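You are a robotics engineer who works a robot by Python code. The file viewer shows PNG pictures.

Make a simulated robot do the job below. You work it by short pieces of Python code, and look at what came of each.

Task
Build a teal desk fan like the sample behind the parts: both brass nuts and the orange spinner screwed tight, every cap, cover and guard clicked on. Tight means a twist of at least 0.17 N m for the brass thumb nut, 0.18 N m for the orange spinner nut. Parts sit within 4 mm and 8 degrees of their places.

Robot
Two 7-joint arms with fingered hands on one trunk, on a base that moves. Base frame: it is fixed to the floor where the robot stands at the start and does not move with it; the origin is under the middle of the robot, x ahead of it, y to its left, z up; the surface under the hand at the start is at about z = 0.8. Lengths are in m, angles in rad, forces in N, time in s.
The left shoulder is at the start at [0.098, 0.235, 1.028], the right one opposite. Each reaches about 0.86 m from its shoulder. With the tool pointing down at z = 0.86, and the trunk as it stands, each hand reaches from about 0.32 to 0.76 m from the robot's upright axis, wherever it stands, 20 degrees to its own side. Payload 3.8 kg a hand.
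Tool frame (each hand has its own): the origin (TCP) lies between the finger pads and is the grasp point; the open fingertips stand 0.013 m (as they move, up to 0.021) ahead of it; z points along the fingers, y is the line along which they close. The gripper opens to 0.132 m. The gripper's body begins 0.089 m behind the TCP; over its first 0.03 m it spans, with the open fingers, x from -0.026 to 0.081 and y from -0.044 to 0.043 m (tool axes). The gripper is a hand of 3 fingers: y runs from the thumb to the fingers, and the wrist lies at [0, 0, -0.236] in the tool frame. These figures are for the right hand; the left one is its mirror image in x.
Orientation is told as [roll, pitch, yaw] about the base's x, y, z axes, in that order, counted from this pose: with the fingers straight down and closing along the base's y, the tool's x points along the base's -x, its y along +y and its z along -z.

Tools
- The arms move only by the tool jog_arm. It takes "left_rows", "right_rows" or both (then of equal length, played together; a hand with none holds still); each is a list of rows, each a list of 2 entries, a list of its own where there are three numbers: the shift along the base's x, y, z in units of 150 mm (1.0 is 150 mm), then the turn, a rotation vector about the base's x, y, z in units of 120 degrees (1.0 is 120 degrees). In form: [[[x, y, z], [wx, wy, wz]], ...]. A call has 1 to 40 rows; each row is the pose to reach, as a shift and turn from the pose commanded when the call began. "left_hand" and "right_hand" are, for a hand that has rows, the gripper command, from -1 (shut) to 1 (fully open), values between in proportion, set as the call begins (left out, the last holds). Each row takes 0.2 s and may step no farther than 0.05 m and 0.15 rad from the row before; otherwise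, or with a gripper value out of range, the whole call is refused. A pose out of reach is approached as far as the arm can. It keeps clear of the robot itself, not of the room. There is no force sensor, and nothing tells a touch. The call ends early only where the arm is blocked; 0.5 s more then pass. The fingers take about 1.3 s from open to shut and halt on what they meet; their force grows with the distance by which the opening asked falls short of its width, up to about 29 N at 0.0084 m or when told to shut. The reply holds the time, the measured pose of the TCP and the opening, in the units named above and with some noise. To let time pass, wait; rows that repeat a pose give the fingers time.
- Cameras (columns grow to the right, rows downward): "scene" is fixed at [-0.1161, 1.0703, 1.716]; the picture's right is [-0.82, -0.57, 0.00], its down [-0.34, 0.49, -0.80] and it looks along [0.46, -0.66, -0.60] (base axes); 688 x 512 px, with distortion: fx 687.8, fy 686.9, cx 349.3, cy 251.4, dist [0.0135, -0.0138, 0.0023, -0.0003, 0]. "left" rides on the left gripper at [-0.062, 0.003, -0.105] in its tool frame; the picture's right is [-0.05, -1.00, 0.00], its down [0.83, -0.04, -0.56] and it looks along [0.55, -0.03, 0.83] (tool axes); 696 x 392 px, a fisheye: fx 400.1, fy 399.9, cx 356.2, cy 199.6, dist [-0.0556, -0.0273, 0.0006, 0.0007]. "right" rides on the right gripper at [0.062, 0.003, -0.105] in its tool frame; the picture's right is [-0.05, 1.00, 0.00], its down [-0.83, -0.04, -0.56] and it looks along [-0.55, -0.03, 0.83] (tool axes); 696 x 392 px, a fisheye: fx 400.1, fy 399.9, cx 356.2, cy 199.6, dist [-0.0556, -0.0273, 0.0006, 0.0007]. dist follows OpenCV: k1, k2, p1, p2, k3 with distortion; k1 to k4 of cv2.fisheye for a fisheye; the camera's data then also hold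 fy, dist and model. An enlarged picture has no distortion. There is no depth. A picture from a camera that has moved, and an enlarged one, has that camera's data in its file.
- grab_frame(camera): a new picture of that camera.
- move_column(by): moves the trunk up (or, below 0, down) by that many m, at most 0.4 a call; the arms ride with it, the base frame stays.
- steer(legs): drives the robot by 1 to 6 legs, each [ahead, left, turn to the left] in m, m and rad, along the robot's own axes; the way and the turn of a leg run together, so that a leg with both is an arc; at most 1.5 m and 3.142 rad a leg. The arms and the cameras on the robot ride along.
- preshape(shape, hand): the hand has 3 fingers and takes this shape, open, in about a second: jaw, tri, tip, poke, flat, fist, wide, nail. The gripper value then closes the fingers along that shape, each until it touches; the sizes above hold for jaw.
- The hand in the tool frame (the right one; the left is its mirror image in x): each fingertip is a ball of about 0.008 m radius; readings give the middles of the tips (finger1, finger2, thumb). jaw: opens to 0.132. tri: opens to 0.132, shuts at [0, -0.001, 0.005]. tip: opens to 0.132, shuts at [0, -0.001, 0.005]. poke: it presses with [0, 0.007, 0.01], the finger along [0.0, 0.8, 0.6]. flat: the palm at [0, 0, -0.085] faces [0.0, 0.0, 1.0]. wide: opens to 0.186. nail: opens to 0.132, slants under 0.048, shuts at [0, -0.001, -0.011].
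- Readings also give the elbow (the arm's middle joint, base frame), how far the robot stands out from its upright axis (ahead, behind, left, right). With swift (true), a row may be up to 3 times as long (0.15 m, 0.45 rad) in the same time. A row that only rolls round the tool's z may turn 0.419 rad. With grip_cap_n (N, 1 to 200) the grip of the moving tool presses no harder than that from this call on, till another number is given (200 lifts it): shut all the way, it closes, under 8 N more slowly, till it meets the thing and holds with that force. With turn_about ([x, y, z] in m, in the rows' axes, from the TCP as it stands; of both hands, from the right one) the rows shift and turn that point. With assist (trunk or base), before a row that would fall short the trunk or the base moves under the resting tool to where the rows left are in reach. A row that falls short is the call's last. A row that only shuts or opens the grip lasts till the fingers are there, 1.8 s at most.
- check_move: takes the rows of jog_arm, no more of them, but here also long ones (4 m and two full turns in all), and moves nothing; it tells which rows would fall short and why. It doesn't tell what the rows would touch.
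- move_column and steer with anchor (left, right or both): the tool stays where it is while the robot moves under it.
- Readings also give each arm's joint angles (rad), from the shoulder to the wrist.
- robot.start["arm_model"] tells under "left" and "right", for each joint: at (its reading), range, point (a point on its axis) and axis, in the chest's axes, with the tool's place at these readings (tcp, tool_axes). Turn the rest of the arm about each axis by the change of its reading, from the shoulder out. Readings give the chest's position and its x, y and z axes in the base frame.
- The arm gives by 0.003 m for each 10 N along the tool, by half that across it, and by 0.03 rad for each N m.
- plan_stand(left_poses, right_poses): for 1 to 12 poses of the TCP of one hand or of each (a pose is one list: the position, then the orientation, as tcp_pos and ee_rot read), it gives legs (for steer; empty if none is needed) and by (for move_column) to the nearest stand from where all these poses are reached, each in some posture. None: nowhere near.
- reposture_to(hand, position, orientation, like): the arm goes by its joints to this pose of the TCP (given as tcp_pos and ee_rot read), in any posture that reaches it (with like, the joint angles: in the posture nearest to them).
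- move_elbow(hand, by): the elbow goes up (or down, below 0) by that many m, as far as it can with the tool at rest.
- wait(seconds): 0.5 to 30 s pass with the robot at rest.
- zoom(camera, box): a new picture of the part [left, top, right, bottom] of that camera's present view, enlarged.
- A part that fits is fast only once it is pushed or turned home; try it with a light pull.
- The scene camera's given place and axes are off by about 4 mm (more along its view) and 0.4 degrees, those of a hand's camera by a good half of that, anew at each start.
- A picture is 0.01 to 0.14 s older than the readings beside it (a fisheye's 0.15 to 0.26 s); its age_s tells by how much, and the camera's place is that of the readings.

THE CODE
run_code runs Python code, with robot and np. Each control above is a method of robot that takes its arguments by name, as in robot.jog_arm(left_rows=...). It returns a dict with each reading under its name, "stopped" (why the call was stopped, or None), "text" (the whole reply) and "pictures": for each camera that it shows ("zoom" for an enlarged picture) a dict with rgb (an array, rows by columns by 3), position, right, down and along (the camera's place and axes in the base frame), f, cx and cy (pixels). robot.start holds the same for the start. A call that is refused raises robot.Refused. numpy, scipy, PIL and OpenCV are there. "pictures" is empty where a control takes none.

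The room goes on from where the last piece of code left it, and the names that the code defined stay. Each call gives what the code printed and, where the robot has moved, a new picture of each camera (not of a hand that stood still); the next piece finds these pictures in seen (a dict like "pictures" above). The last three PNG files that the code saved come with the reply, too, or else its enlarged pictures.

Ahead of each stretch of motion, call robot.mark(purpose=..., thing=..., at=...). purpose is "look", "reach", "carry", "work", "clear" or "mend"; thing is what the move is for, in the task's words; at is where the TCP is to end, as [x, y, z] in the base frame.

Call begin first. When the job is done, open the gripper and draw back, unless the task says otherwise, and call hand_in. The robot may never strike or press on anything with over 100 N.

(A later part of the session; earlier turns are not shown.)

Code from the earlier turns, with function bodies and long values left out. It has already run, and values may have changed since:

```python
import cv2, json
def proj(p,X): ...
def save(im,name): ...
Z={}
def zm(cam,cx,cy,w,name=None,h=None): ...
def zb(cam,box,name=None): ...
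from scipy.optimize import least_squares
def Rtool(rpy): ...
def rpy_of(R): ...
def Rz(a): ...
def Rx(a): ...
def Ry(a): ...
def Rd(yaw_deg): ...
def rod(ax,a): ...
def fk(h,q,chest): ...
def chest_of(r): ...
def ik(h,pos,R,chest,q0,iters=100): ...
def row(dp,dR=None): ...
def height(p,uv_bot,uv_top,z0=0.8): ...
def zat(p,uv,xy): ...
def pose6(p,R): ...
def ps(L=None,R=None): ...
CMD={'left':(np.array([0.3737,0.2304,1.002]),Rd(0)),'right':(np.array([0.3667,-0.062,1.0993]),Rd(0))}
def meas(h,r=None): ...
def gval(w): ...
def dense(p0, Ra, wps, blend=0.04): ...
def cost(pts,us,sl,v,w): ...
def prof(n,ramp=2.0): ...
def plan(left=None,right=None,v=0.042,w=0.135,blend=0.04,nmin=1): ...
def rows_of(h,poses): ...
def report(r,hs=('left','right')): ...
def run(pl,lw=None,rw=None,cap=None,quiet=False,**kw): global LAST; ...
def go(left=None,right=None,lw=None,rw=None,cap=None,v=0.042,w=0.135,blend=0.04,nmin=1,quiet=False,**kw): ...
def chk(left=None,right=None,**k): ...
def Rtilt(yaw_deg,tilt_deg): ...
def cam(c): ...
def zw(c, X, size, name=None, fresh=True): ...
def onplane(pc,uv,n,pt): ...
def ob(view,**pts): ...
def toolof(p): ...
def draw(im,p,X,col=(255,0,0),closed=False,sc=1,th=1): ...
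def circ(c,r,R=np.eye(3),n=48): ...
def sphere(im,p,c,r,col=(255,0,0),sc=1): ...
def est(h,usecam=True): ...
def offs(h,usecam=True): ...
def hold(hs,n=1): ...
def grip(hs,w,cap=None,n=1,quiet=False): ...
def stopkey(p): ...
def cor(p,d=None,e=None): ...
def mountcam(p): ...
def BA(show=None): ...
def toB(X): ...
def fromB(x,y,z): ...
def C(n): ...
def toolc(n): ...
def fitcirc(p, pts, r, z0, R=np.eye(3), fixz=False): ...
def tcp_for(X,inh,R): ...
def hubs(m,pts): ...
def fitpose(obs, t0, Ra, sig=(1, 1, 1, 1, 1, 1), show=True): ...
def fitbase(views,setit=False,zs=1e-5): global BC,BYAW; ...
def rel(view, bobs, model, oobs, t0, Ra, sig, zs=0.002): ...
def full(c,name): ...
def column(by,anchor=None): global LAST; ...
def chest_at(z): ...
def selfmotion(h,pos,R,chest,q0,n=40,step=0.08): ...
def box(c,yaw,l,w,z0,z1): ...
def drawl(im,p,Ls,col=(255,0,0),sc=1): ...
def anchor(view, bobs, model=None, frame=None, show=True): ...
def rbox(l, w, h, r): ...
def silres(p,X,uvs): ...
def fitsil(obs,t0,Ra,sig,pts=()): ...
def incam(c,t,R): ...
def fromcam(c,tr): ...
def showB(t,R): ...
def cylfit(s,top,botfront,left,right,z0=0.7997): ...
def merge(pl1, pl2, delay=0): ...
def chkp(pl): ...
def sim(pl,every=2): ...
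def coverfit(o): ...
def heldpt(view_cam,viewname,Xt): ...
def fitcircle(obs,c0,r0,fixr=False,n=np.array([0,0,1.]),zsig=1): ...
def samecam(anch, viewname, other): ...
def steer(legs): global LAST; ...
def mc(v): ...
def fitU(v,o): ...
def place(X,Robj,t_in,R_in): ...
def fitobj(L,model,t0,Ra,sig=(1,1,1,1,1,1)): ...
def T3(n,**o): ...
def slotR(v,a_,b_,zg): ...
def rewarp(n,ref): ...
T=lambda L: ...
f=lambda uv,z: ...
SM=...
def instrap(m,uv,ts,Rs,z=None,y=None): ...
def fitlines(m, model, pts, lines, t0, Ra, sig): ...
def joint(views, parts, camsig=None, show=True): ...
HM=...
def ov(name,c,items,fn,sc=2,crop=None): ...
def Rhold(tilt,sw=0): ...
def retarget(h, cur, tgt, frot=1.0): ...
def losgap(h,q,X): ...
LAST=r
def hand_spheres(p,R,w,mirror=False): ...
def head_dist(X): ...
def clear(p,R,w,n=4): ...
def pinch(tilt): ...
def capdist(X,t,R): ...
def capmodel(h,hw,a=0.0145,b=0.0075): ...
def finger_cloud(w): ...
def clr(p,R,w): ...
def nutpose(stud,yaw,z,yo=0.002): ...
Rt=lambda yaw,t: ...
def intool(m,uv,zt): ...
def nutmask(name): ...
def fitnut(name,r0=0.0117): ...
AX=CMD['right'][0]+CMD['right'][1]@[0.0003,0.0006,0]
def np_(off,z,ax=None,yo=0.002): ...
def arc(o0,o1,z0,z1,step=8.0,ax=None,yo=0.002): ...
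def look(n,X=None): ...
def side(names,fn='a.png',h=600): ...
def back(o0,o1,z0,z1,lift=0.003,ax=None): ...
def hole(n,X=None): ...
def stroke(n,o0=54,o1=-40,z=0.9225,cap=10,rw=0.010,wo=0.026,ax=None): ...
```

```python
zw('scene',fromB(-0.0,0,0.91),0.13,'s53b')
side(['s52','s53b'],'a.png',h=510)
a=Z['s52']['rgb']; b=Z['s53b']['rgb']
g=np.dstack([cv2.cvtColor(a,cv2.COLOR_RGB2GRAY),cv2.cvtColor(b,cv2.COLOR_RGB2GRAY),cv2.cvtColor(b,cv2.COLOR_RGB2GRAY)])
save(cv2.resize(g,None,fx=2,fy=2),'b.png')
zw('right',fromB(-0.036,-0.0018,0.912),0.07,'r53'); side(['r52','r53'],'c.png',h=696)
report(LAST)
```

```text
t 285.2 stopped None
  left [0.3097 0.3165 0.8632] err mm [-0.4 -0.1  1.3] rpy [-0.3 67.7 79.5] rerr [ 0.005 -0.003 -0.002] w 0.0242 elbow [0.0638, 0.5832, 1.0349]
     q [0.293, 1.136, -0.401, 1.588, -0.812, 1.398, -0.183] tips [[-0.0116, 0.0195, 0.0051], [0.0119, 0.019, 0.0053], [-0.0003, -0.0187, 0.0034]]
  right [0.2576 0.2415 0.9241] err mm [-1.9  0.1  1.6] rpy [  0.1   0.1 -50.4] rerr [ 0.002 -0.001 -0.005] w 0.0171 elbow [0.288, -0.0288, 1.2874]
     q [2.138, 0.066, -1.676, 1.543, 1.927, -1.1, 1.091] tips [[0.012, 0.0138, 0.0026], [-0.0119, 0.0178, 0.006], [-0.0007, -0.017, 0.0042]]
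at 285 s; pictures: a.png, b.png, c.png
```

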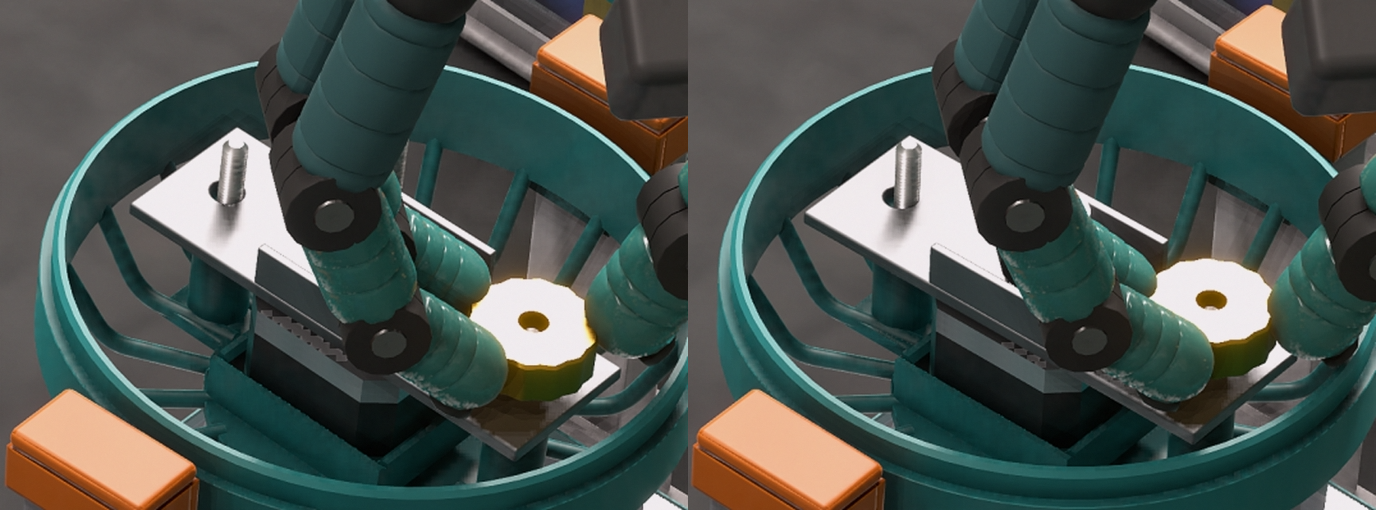

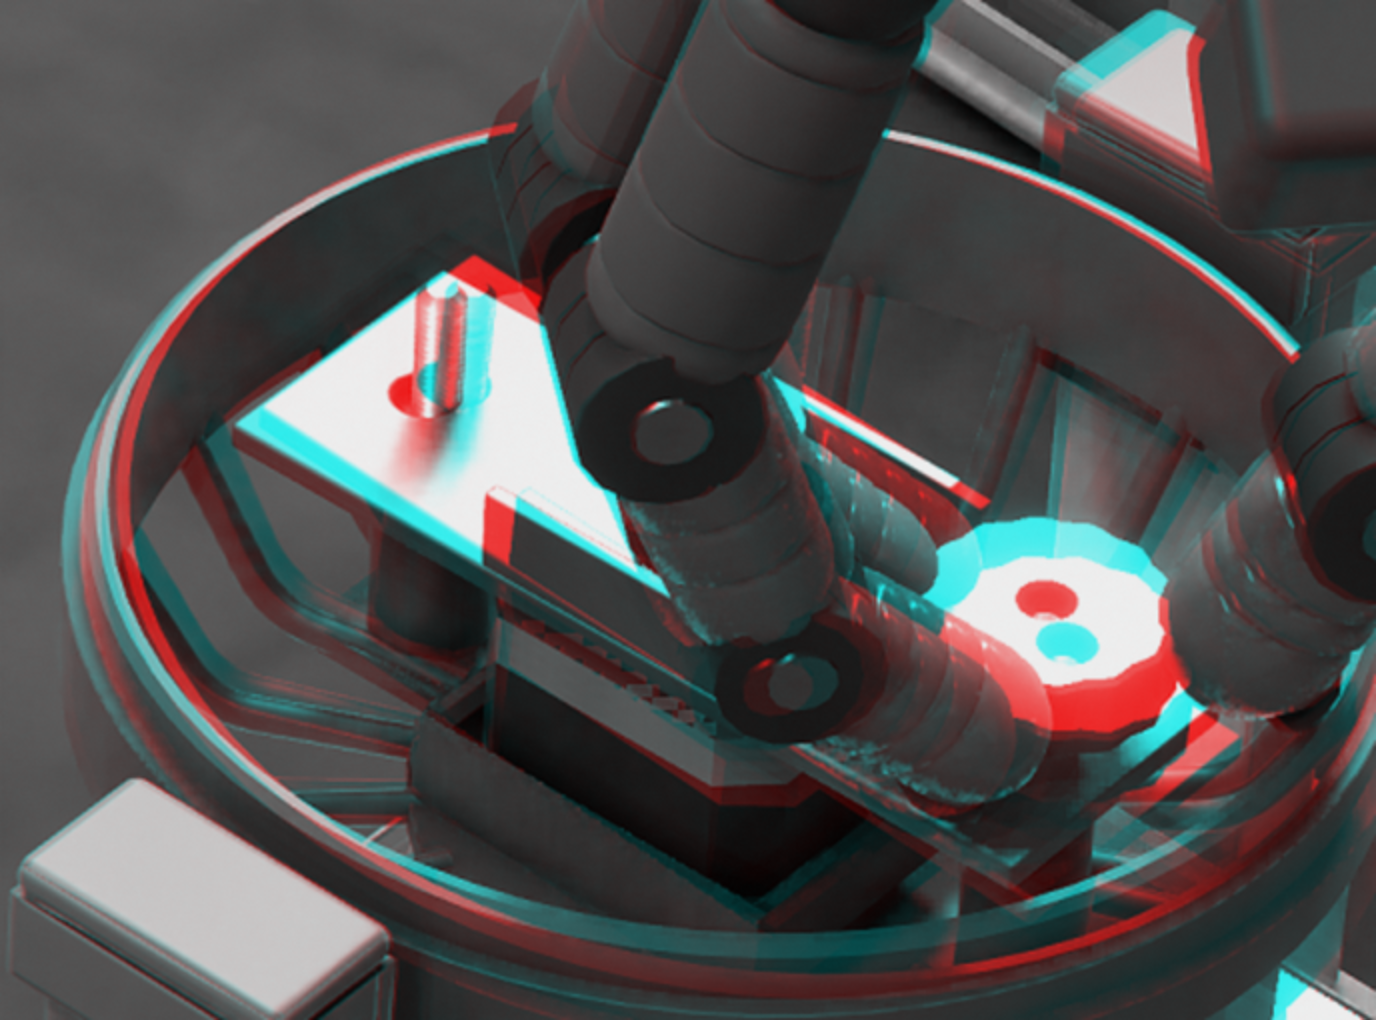

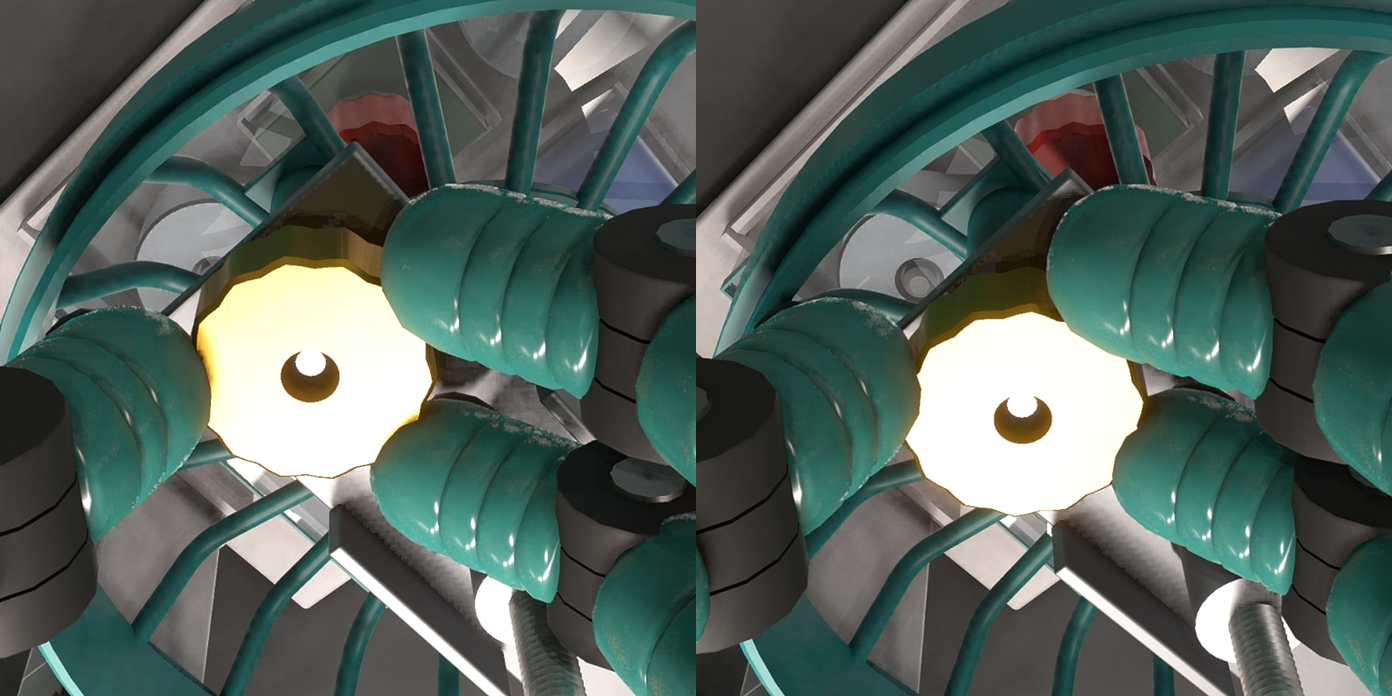

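```python
print(list(Z.keys()))
print(HM,SM)
import os; print(sorted(f for f in os.listdir('.') if f.endswith('png')))
```

```text
['s_sample', 's_right', 's_up', 'l_s1', 'l_s2', 'l_s3', 'r_up1', 'r_blade', 'r_cover', 'l_base', 's_base', 'r_base', 'r_sw', 's_sign', 'r_samp', 'r_mid', 'r0_strap', 'r0_rg', 'r0_w1', 'l0_strap', 's1_hand', 'l1_a', 'l1_b', 'r1_a', 'r1_b', 's1_rh', 'l1_tips', 'r1_tips', 'l0_full', 'r0_full', 'l2_w', 'r2_w', 'r3_a', 'r3_b', 'l3_base', 'r4', 'r5_sw', 'r6_sw', 'r7', 'l7', 'r8', 'l8', 'r9_cover', 'r10_cover', 'r10_full', 'r10_f', 's10', 'l11_w', 's11_bat', 'r11_bat', 'l12', 's12', 's13', 'l13', 's14_bat', 's14_kn', 's14', 'l15', 's15', 'l16', 's16', 'l17', 's17', 'l18', 's18', 'l19', 's19', 'l19_full', 's19_samp', 'l19_samp', 'r19', 'r20', 's20', 'l20', 'r21', 's21', 'l21', 'r22', 's22', 's23', 's24', 's25_samp', 's25_up', 's25', 'l26', 'l27', 's27', 'r27', 'r27_u2', 'l28', 's28', 'r28', 'l29', 's29', 'r29', 'l30', 's30', 's31', 's32', 'l33', 's33', 'r33', 'r33b', 'r34', 'r34_fg', 'r34_rg', 's34', 'r35', 's35', 'l35', 'r36', 's36', 's37', 's38', 'r39', 's39', 'r39_bl', 'r39_rg', 'r40', 'r41', 'r42', 's42', 'l42', 'r43', 's43', 'r44_samp', 's44', 'r45', 's45', 's45_g', 'r45_mo', 'r45_ba', 'r45_cap', 'r46', 's46_g', 'l46_cap', 's46_cap', 'l47', 's47', 'l48', 'l49', 's49', 'r50', 'l50', 's50', 'r50b', 'r50c', 'l50b', 'l51', 'r51b', 's51', 'l52', 'r52b', 's52', 'l53', 'l54', 'l55', 'l55z', 's55z', 'r55', 'l56c', 'l56u', 'r56g', 'r56', 'l57', 's57', 'r57', 'r57c', 'r57b', 'r57n', 'l58', 's58', 'r58', 'l59', 's59', 'r59', 'l60', 's60', 'l61', 's61', 'l62', 's62', 'r62s', 'l63', 's63', 'l64', 's64', 'l65', 's65', 'l66', 's66', 's67a', 'l67', 's67', 'r68', 'l68', 's68', 'l68b', 'r69', 'l69', 'r70', 'l70', 'r70s', 'r71', 'l71', 's71', 'r72', 'l72', 'r73',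 'l73', 'r74', 'l74', 'r75', 'l75', 'l76', 's76', 'r76', 'l77', 's77', 'l78', 's78', 'l79', 's79', 'l80', 's80', 'l81', 's81', 'l82', 's82', 'l83', 's83', 'l84', 's84', 'l85', 's85', 'r86', 's86', 'l86', 'r87', 's87', 'r88', 's88', 'r89', 's89', 'r90', 's90', 'r91', 's91', 'r92a', 's92a', 'r92', 's92', 'r93', 's93', 'r94', 's94', 's95', 'r95', 's95b', 's96', 'r96', 'r97', 's98', 'r98', 's99', 'r99', 's100', 'r100', 's101', 's102', 'r102', 's103', 'r103', 's104', 'r104', 'r105', 's105', 's105n', 'r106', 'r107', 'r108', 's108', 's108n', 'r109', 'r110', 's110', 'r111a', 'r111', 's111', 'r112', 's112', 'r112b', 'r113', 's113', 'l113', 's113l', 'r114', 's114', 'l114', 'r115', 's115', 's116', 'r116', 'r50f', 'r51', 'r52', 'h52', 'h53', 's53', 's53b', 'r53']
{'tip': (0, 0, 0.0462), 'bA': (-0.0362, 0, 0), 'bB': (0.0362, 0, 0), 'sA': (-0.0362, 0, 0.015), 'sB': (0.0362, 0, 0.015), 'ma': (-0.018, -0.013, 0), 'mb': (-0.013, -0.018, 0), 'mc': (0.013, -0.018, 0), 'md': (0.018, -0.013, 0), 'me': (0.018, 0.013, 0), 'mf': (0.013, 0.018, 0), 'mg': (-0.013, 0.018, 0), 'mh': (-0.018, 0.013, 0)} {'c1': (0.047, 0.0157, 0.002), 'c2': (0.047, -0.0157, 0.002), 'c3': (-0.047, 0.0157, 0.002), 'c4': (-0.047, -0.0157, 0.002), 'hp': (0.0362, 0, 0.002), 'h0': (0, 0, 0.002), 'hm': (-0.0362, 0, 0.002), 'g1': (0.016, 0.0158, 0.0105), 'g2': (0.016, -0.0158, 0.0105), 'g3': (-0.016, 0.0158, 0.0105), 'g4': (-0.016, -0.0158, 0.0105)}
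['a.png', 'b.png', 'c.png', 'left.png', 'o_left.png', 'o_right.png', 'o_scene.png', 'right.png']
at 285 s; pictures: none, as the robot has not moved
```

```python
side(['r39_rg','s45_g'],'a.png',h=696); side(['r44_samp','r62s'],'b.png',h=696); side(['r70s','l19_samp'],'c.png',h=696)
```

```text
at 285 s; pictures: a.png, b.png, c.png
```

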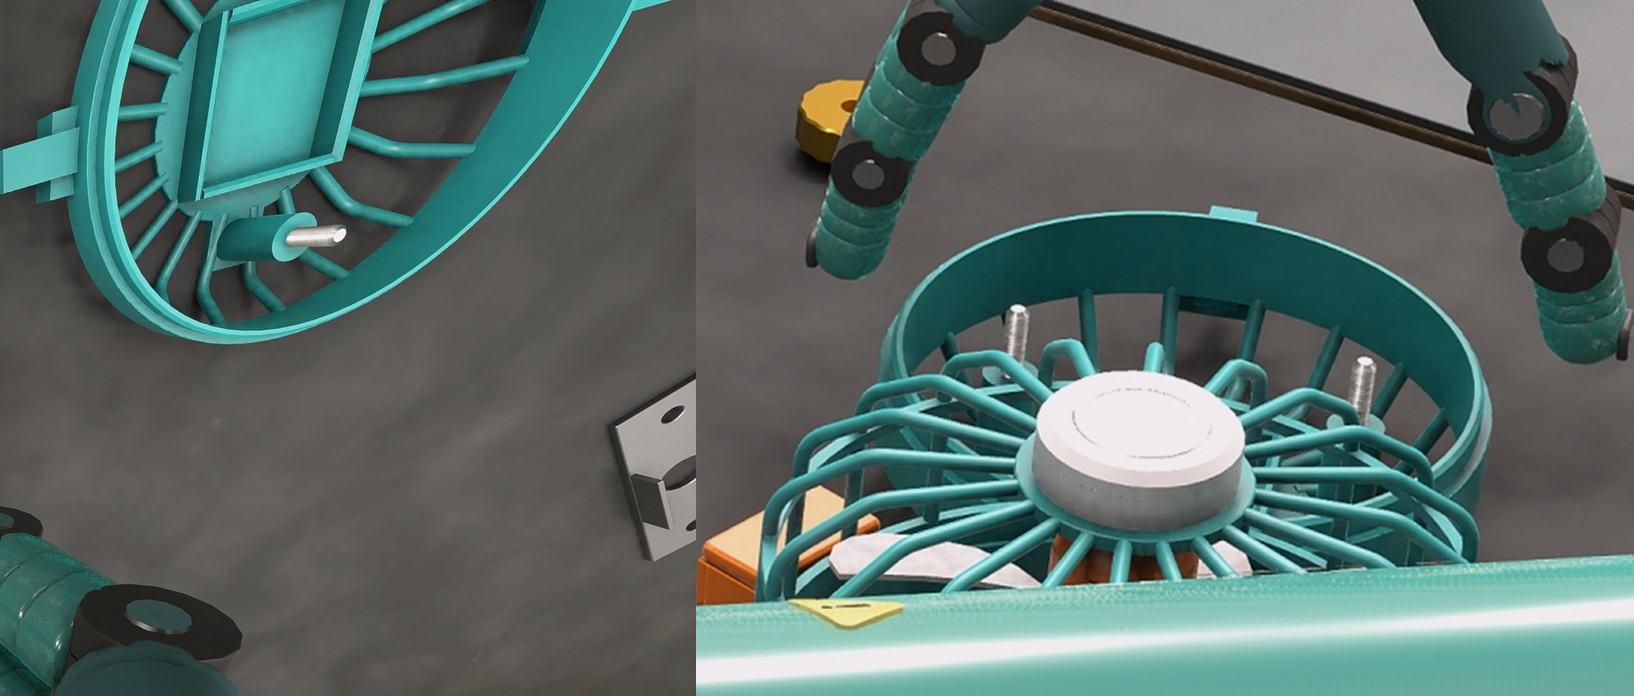

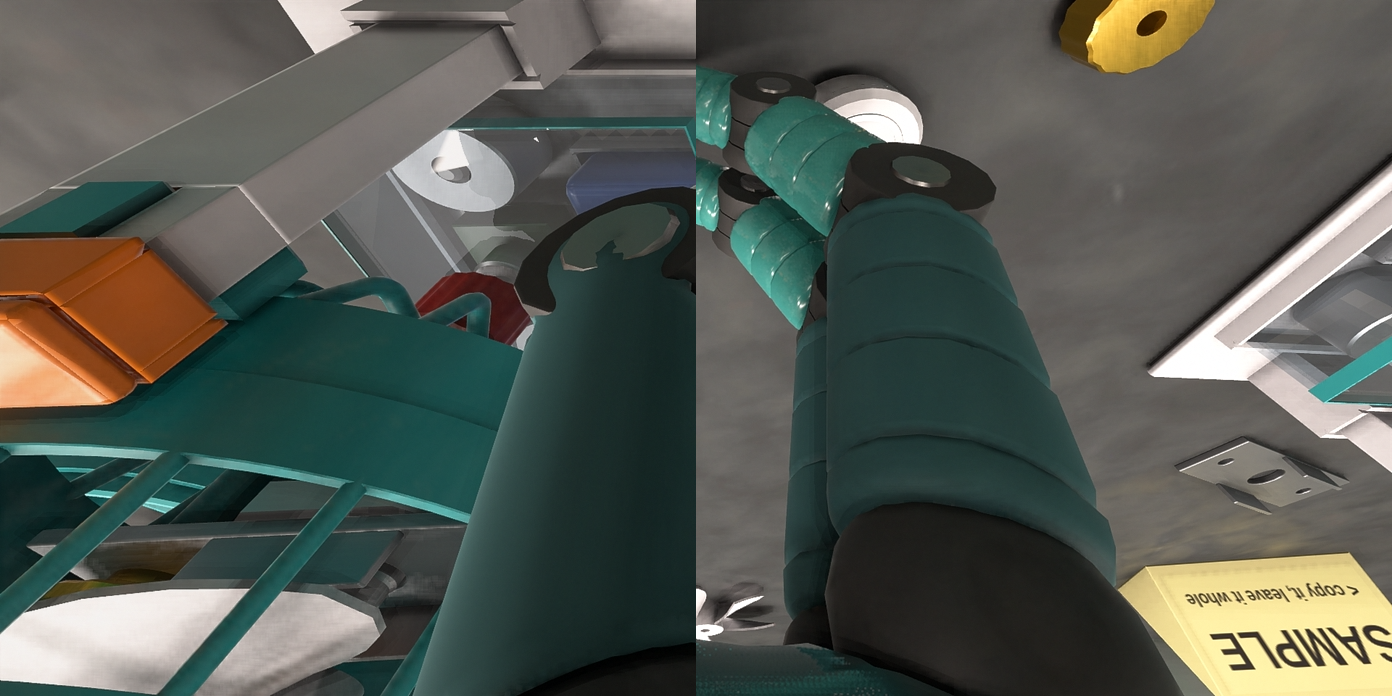

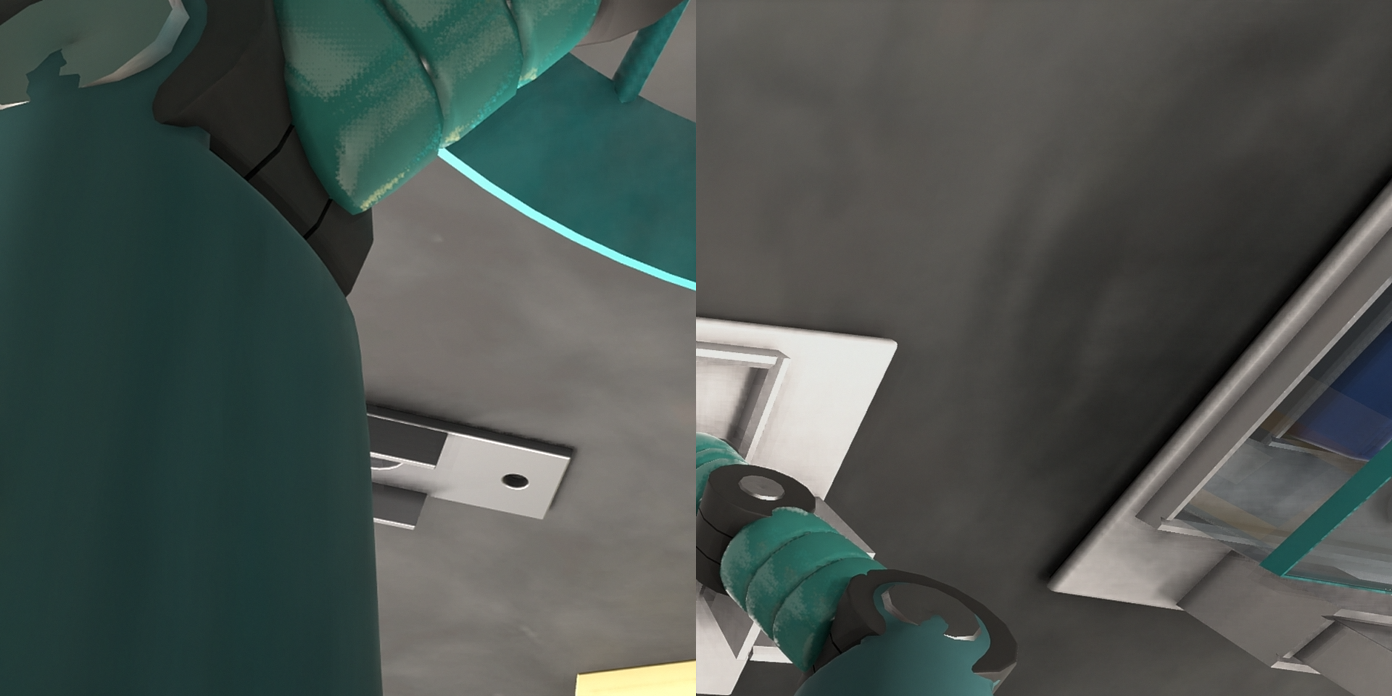

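```python
def flat(name,c,half=0.016,px=20000):
    # the picture laid flat on the plane z=c[2] of the tool frame, as seen from above (tool y right, tool x up)
    m=mc(name); n=int(2*half*px); g=(np.arange(n)-n/2+0.5)/px; Y,X=np.meshgrid(g,-g)
    P=np.c_[c[0]+X.ravel(),c[1]+Y.ravel(),np.full(n*n,c[2])]; uv=proj(m,P).astype(np.float32)
    return cv2.remap(Z[name]['rgb'],uv[:,0].reshape(n,n),uv[:,1].reshape(n,n),cv2.INTER_CUBIC)
def holefit(name,zt=0.007):
    im=cv2.GaussianBlur(Z[name]['rgb'],(0,0),0.8).astype(int); g=im[...,1]; H,W=g.shape
    dark=(g<150).astype(np.uint8); n,lab,st,ce=cv2.connectedComponentsWithStats(dark)
    c=[i for i in range(1,n) if st[i,4]>300 and st[i,2]<W*0.25 and st[i,3]<W*0.25 and 1.0<st[i,2]/st[i,3]<1.5]
    i=min(c,key=lambda i:np.hypot(*(ce[i]-[W/2,H/2]))); M=(lab==i).astype(np.uint8)
    cs,_=cv2.findContours(M,cv2.RETR_CCOMP,cv2.CHAIN_APPROX_NONE); pts=np.vstack([c[:,0,:] for c in cs]).astype(float)
    m=mc(name); P=np.array([onplane(m,uv,np.array([0,0,1.]),[0,0,zt])[:2] for uv in pts])
    hull=P[cv2.convexHull(P.astype(np.float32),returnPoints=False)[:,0]]
    cf=lambda Q,x0:least_squares(lambda x:np.hypot(*(Q-x[:2]).T)-x[2],x0,loss='soft_l1',f_scale=5e-5,x_scale=1e-3).x
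    o=cf(hull,np.r_[hull.mean(0),0.003]); inner=P[np.hypot(*(P-o[:2]).T)<o[2]-0.0004]
    t=cf(inner,np.r_[inner.mean(0),0.0014]); v=(np.r_[o[:2],zt]-m['position']); v=v[:2]/v[2]
    return o,t,-np.dot(t[:2]-o[:2],v)/np.dot(v,v)
ims=[]
for n in('r50','r51','r52','r53','h52','h53'):
    o,t,d=holefit(n); print(n,np.round(o*1000,2),np.round(t*1000,2),'depth',round(d*1000,2)); ims.append(flat(n,[o[0],o[1],0.007],px=15000))
save(np.vstack([np.hstack(ims[:3]),np.hstack(ims[3:])]),'a.png')
```

```text
r50 [-0.02  0.32  2.87] [1.66 0.45 1.53] depth 2.99
r51 [-0.24  2.17  2.94] [1.43 2.11 1.56] depth 2.94
r52 [0.01 1.62 2.91] [1.59 1.78 1.56] depth 2.81
r53 [-5.62  1.78  2.9 ] [-3.86  1.8   1.59] depth 2.86
h52 [-0.    1.64  2.96] [1.6  1.79 1.52] depth 2.86
h53 [-5.65  1.79  2.95] [-3.87  1.81  1.55] depth 2.89
at 285 s; pictures: a.png
```

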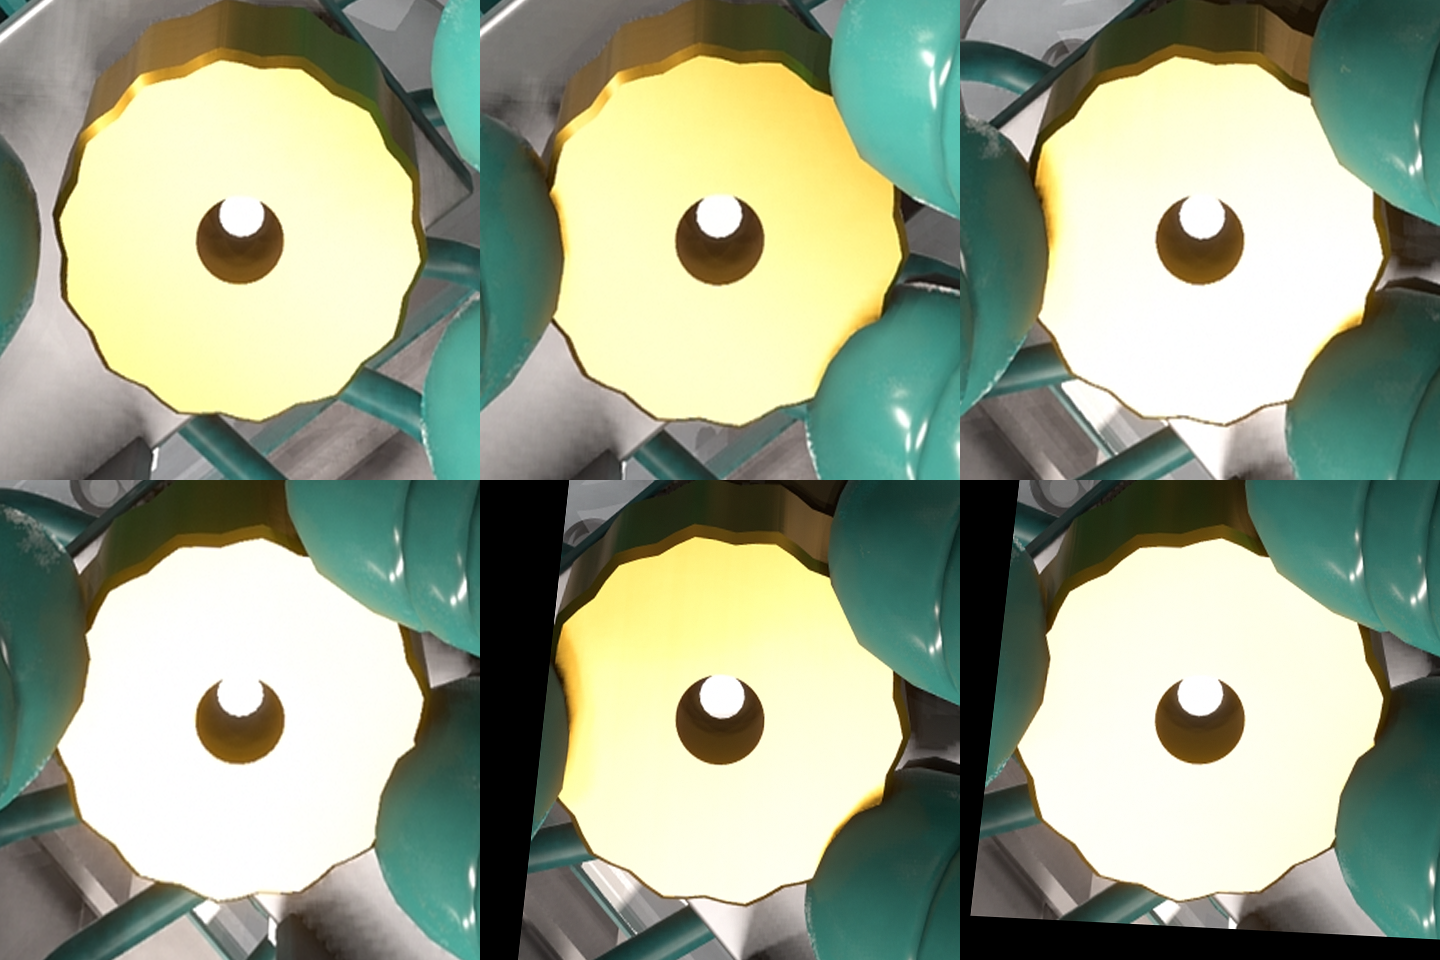

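```python
def phase(name,o):
    im=cv2.GaussianBlur(flat(name,[o[0],o[1],0.007]),(0,0),1.5).astype(float); n=im.shape[0]
    th=np.radians(np.arange(0,360,1.0)); rr=np.arange(0.0100,0.0135,0.00003)*20000
    U=(n/2+np.outer(np.sin(th),rr)).astype(np.float32); V=(n/2-np.outer(np.cos(th),rr)).astype(np.float32)
    S=cv2.remap(im[...,1].astype(np.float32)+im[...,0].astype(np.float32),U,V,cv2.INTER_LINEAR)
    e=rr[np.argmin(np.diff(S,axis=1),axis=1)]/20; sel=(np.abs((np.degrees(th)+180)%360-180)<32)|(np.abs(np.degrees(th)-185)<40)
    A=np.c_[np.cos(14*th),np.sin(14*th),np.cos(th),np.sin(th),np.ones(360)][sel]
    c=least_squares(lambda c:A@c-e[sel],[0,0,0,0,12],loss='soft_l1',f_scale=0.1).x
    return np.degrees(np.arctan2(c[1],c[0]))/14,np.hypot(c[0],c[1]),c[4]
def nutstate(n,X=None,fresh=True):
    if fresh: zw('right',fromB(-0.036,-0.0005,0.9145) if X is None else X,0.05,n)
    try:
        o,t,d=holefit(n); ph,amp,rad=phase(n,o); yaw=np.degrees(LAST['right_ee_rot'][2])
        print(n,'hole',np.round(o*1000,2),'tip dy',round((t[1]-o[1])*1000,2),'depth',round(d*1000,2),'phase',round(ph,1),'amp',round(amp,2),'R',round(rad,2),'cw angle mod 25.7',round((ph-yaw)%(360/14),1))
    except Exception as e: print(n,'nofit',repr(e))
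for n in('r50','r51','r52','r53'): nutstate(n,fresh=False)
run({'right':[CMD['right']]+back(-40,54,0.9225,0.924,lift=0.002)},rw=0.026,cap=40,quiet=True)
nutstate('n120')
r=run({'right':[np_(54,0.924)]},rw=0.0145); nutstate('n121')
side(['n120','n121'],'a.png',h=696)
```

```text
r50 hole [-0.02  0.32  2.87] tip dy 0.13 depth 2.99 phase -6.1 amp 0.25 R 11.78 cw angle mod 25.7 18.6
r51 hole [-0.24  2.17  2.94] tip dy -0.06 depth 2.94 phase -6.4 amp 0.26 R 12.1 cw angle mod 25.7 18.3
r52 hole [0.01 1.62 2.91] tip dy 0.16 depth 2.81 phase -7.9 amp 0.24 R 11.99 cw angle mod 25.7 16.8
r53 hole [-5.62  1.78  2.9 ] tip dy 0.02 depth 2.86 phase 7.4 amp 0.21 R 11.85 cw angle mod 25.7 6.3
n120 hole [-1.82  3.72  2.88] tip dy 0.0 depth 2.62 phase -2.8 amp 0.25 R 11.7 cw angle mod 25.7 4.8
t 290.6 stopped None
  right [0.2584 0.2401 0.9264] err mm [-4.  -1.1  2.4] rpy [ 0.2  0.2 43.8] rerr [ 0.     0.006 -0.001] w 0.0161 elbow [0.3013, -0.0445, 1.2522]
     q [2.016, 0.08, -1.555, 1.541, 1.792, -1.243, -0.52] tips [[0.0121, 0.0089, 0.002], [-0.012, 0.014, 0.0041], [0.0008, -0.0095, 0.0001]]
n121 nofit ValueError('min() iterable argument is empty')
at 291 s; pictures: scene, right, a.png
```

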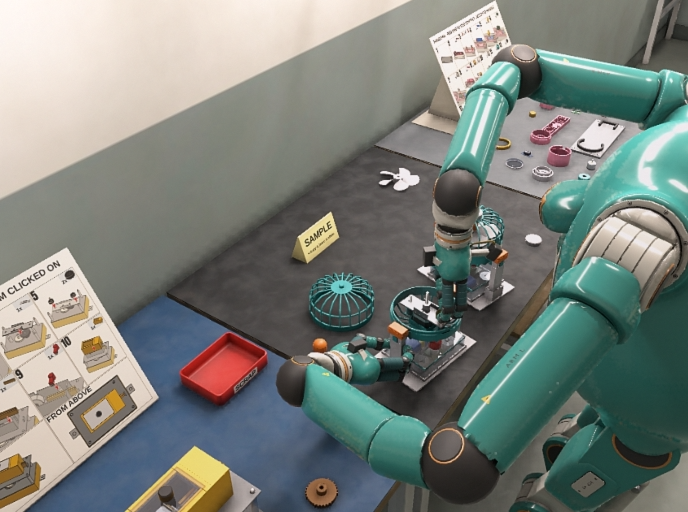

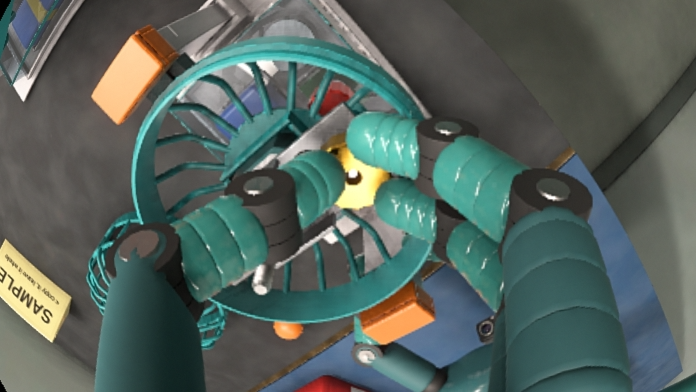

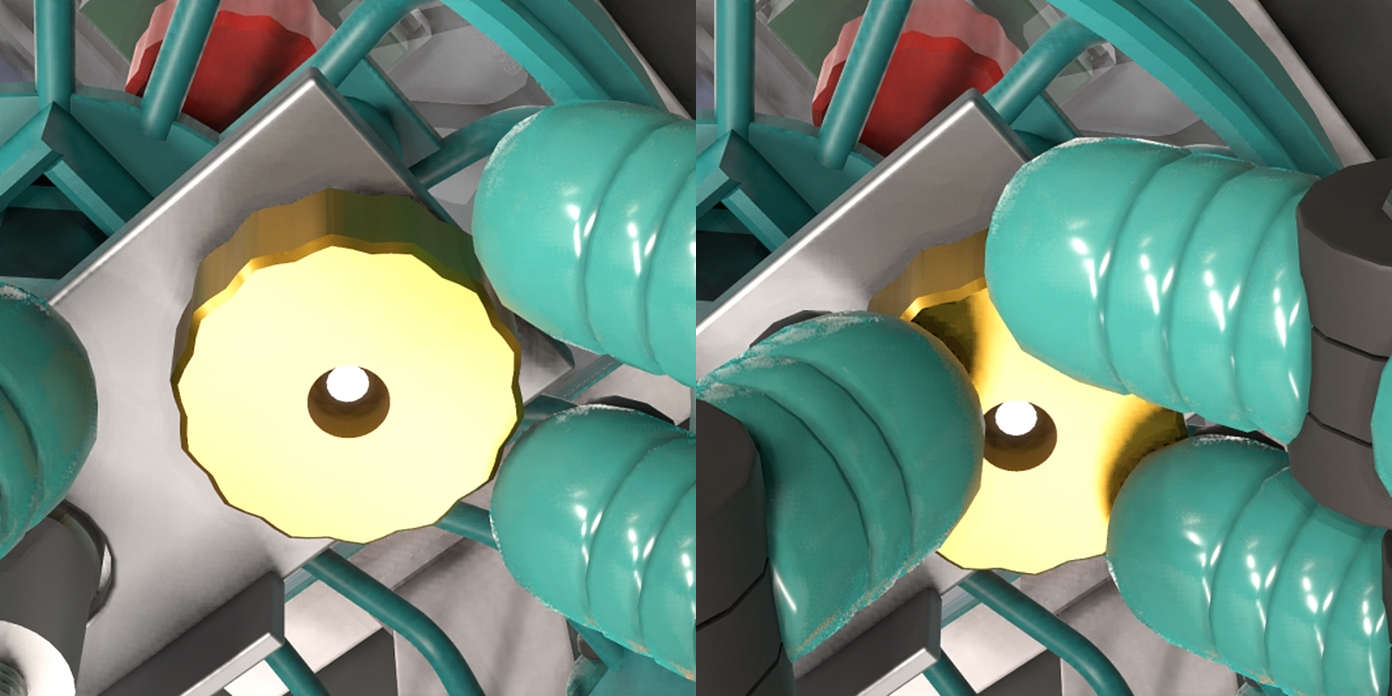

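```python
RC=Rd(-10.1+54); TH=np.array([0,-0.034,0.004])
def crankpose(ax,a,r,zb,R=None):
    # thumb ball's lowest point at radius r, world angle a, height zb
    R=RC if R is None else R
    return np.r_[ax[0]+r*np.cos(a),ax[1]+r*np.sin(a),zb+0.008]-R@TH,R
A0=np.radians(-10.1+54)   # side away from the camera
print([clr(crankpose(fromB(-0.036,-0.001,0),a,0.0085,0.911)[0],RC,0.05) for a in np.radians(np.arange(0,360,45))])
p1=crankpose(AX,A0,0.008,0.9205)
robot.mark(purpose='reach',thing='brass thumb nut',at=p1[0].tolist())
r=go(right=[(CMD['right'][0]+[0,0,0.008],RC),(p1[0]+[0,0,0.001],RC),p1],rw=0.05,v=0.012,blend=0.006)
zw('scene',fromB(-0.0,0,0.91),0.13,'s122'); nutstate('n122')
side(['n122','s122'],'a.png',h=696)
```

```text
[(np.float64(6.5), 'thDIP', 'shaft'), (np.float64(9.5), 'thnail', 'flange'), (np.float64(9.5), 'thtip', 'strap'), (np.float64(8.7), 'thtip', 'lip'), (np.float64(7.8), 'thtip', 'lip'), (np.float64(9.5), 'thtip', 'strap'), (np.float64(9.5), 'thtip', 'strap'), (np.float64(9.5), 'thtip', 'strap')]
t 292.3 stopped None
  right [0.2427 0.2721 0.932 ] err mm [-0.5 -0.6 -0.5] rpy [ 0.2  0.1 43.7] rerr [ 0.002  0.003 -0.003] w 0.0503 elbow [0.2859, -0.0104, 1.2465]
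     q [2.042, -0.017, -1.518, 1.445, 1.806, -1.272, -0.508] tips [[0.0126, 0.033, 0.0046], [-0.0124, 0.0332, 0.0047], [0.0, -0.0336, 0.0036]]
n122 nofit ValueError('min() iterable argument is empty')
at 292 s; pictures: scene, right, a.png
```

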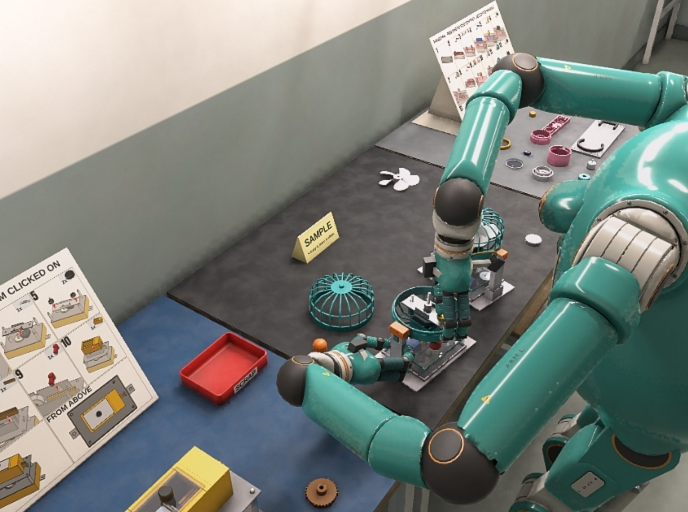

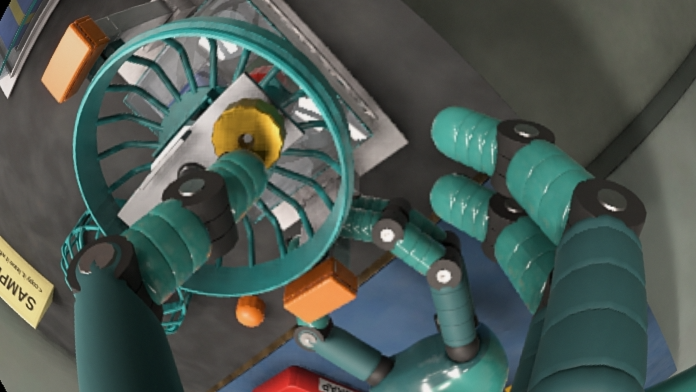

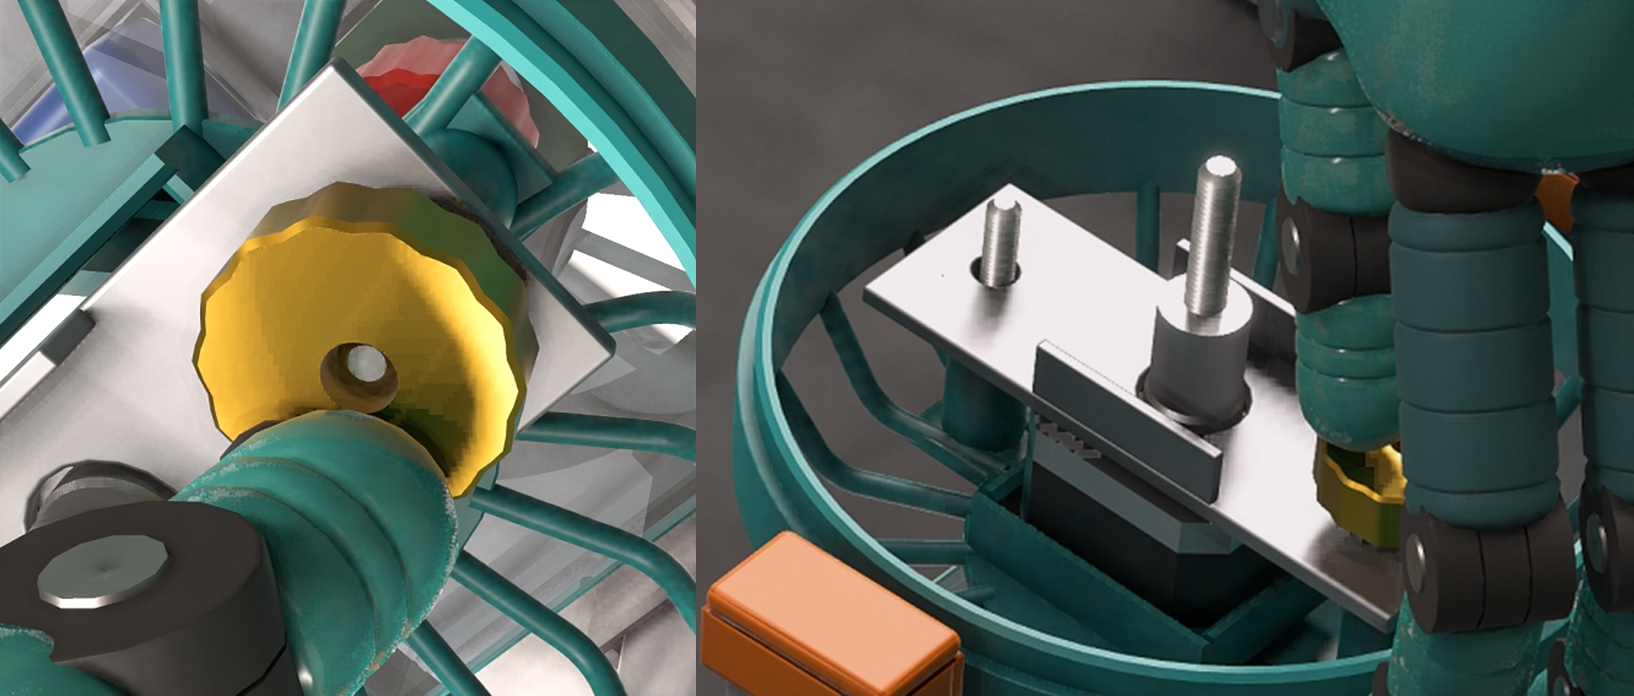

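```python
m=mc('n122'); p,R=est('right')
for zt in(0.015,0.016,0.017):
    x=onplane(m,(359,378),np.array([0,0,1.]),[0,0,zt]); print(zt,x,p+R@x,'cmd-space',CMD['right'][0]+RC@x)
pts=[(300,229),(388,236),(461,283),(505,354),(516,426),(236,257),(207,322),(205,395)]
f=lambda x:[np.linalg.norm(onplane(m,uv,np.array([0,0,1.]),x)-x)-0.0121 for uv in pts]
s=least_squares(f,[0.008,-0.034,0.016],x_scale=1e-3); print(s.x,np.round(s.fun*1000,2),p+R@s.x)
```

```text
0.015 [ 0.0078 -0.0331  0.015 ] [0.2596 0.2429 0.9161] cmd-space [0.2605 0.2435 0.9175]
0.016 [ 0.0074 -0.0334  0.016 ] [0.2601 0.2429 0.9151] cmd-space [0.2611 0.2435 0.9165]
0.017 [ 0.0069 -0.0337  0.017 ] [0.2607 0.243  0.9141] cmd-space [0.2616 0.2436 0.9155]
[ 0.0068 -0.0339  0.0171] [ 0.17  0.09 -0.2  -0.33  0.32  0.28 -0.43  0.05] [0.2609 0.243  0.9141]
at 292 s; pictures: none, as the robot has not moved
```

```python
AX=np.array([0.2611,0.2435,0]); TH=np.array([0,-0.0338,0.0036])
def crank(ax,turns,z0,z1,r=0.0085,per=14,a0=None,R=None):
    a0=A0 if a0 is None else a0
    n=int(np.ceil(turns*per))+1; s=prof(n,1.0)[0]
    return [crankpose(ax,a0-2*np.pi*turns*u,r,z0+(z1-z0)*u,R) for u in s]
robot.mark(purpose='work',thing='brass thumb nut',at=crankpose(AX,A0,0.0085,0.9122)[0].tolist())
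r=run({'right':[crankpose(AX,A0,0.008,0.9165),crankpose(AX,A0,0.0085,0.9135),crankpose(AX,A0,0.0085,0.913)]+crank(AX,1,0.913,0.9122)})
zw('scene',fromB(-0.0,0,0.91),0.13,'s123'); zw('right',fromB(-0.036,-0.0005,0.9145),0.05,'n123')
side(['n123','s123'],'a.png',h=696)
```

```text
t 296.4 stopped None
  right [0.242  0.2739 0.924 ] err mm [-1.8  0.2  0.2] rpy [-0.2  0.  43.7] rerr [-0.003 -0.003 -0.003] w 0.0453 elbow [0.288, -0.0099, 1.2454]
     q [2.035, -0.03, -1.532, 1.436, 1.798, -1.26, -0.506] tips [[0.0126, 0.033, 0.0046], [-0.0124, 0.0332, 0.0047], [0.0002, -0.0281, 0.0028]]
at 298 s; pictures: scene, right, a.png
```

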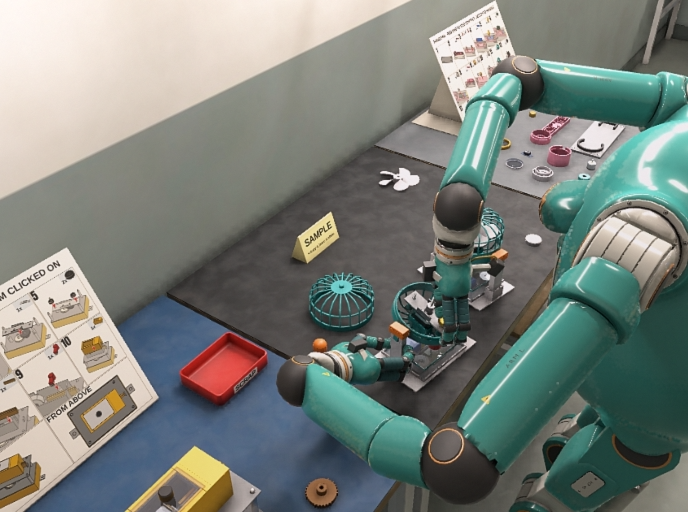

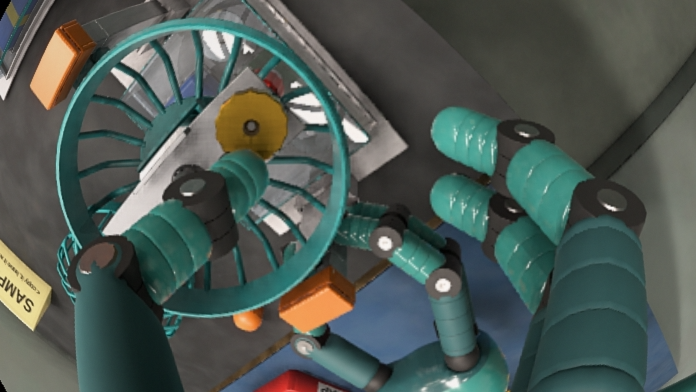

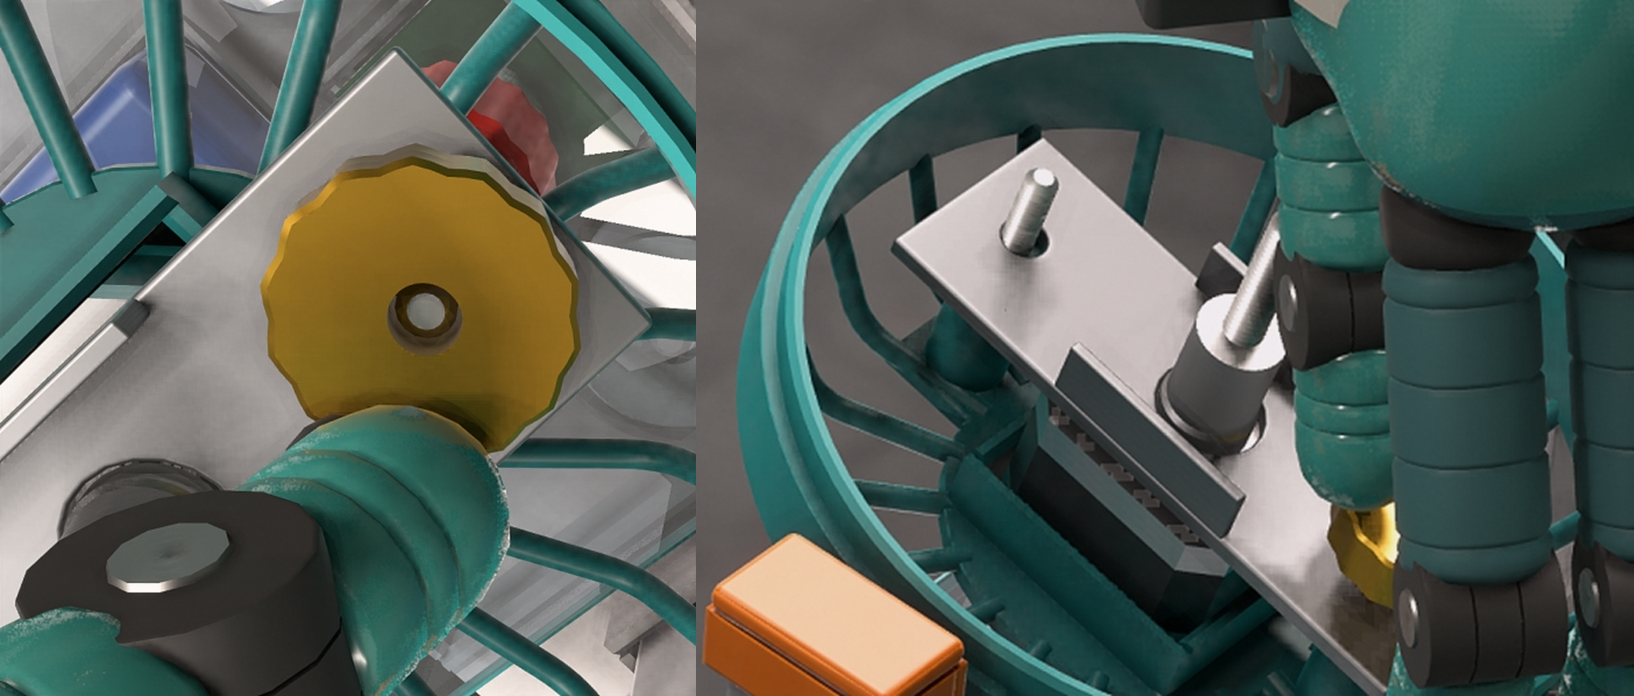

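```python
zw('scene',fromB(-0.0,0,0.88),0.24,'s124'); zw('left',fromB(0,0.07,0.895),0.07,'l124'); zw('right',fromB(0,-0.075,0.895),0.07,'r124'); zw('right',fromB(0,0.075,0.895),0.07,'r124b'); full('left','l124f')
side(['l124','s124'],'a.png',h=696); side(['r124','r124b'],'b.png',h=696); save(cv2.resize(Z['l124f']['rgb'],None,fx=2,fy=2),'c.png')
```

```text
at 302 s; pictures: a.png, b.png, c.png
```

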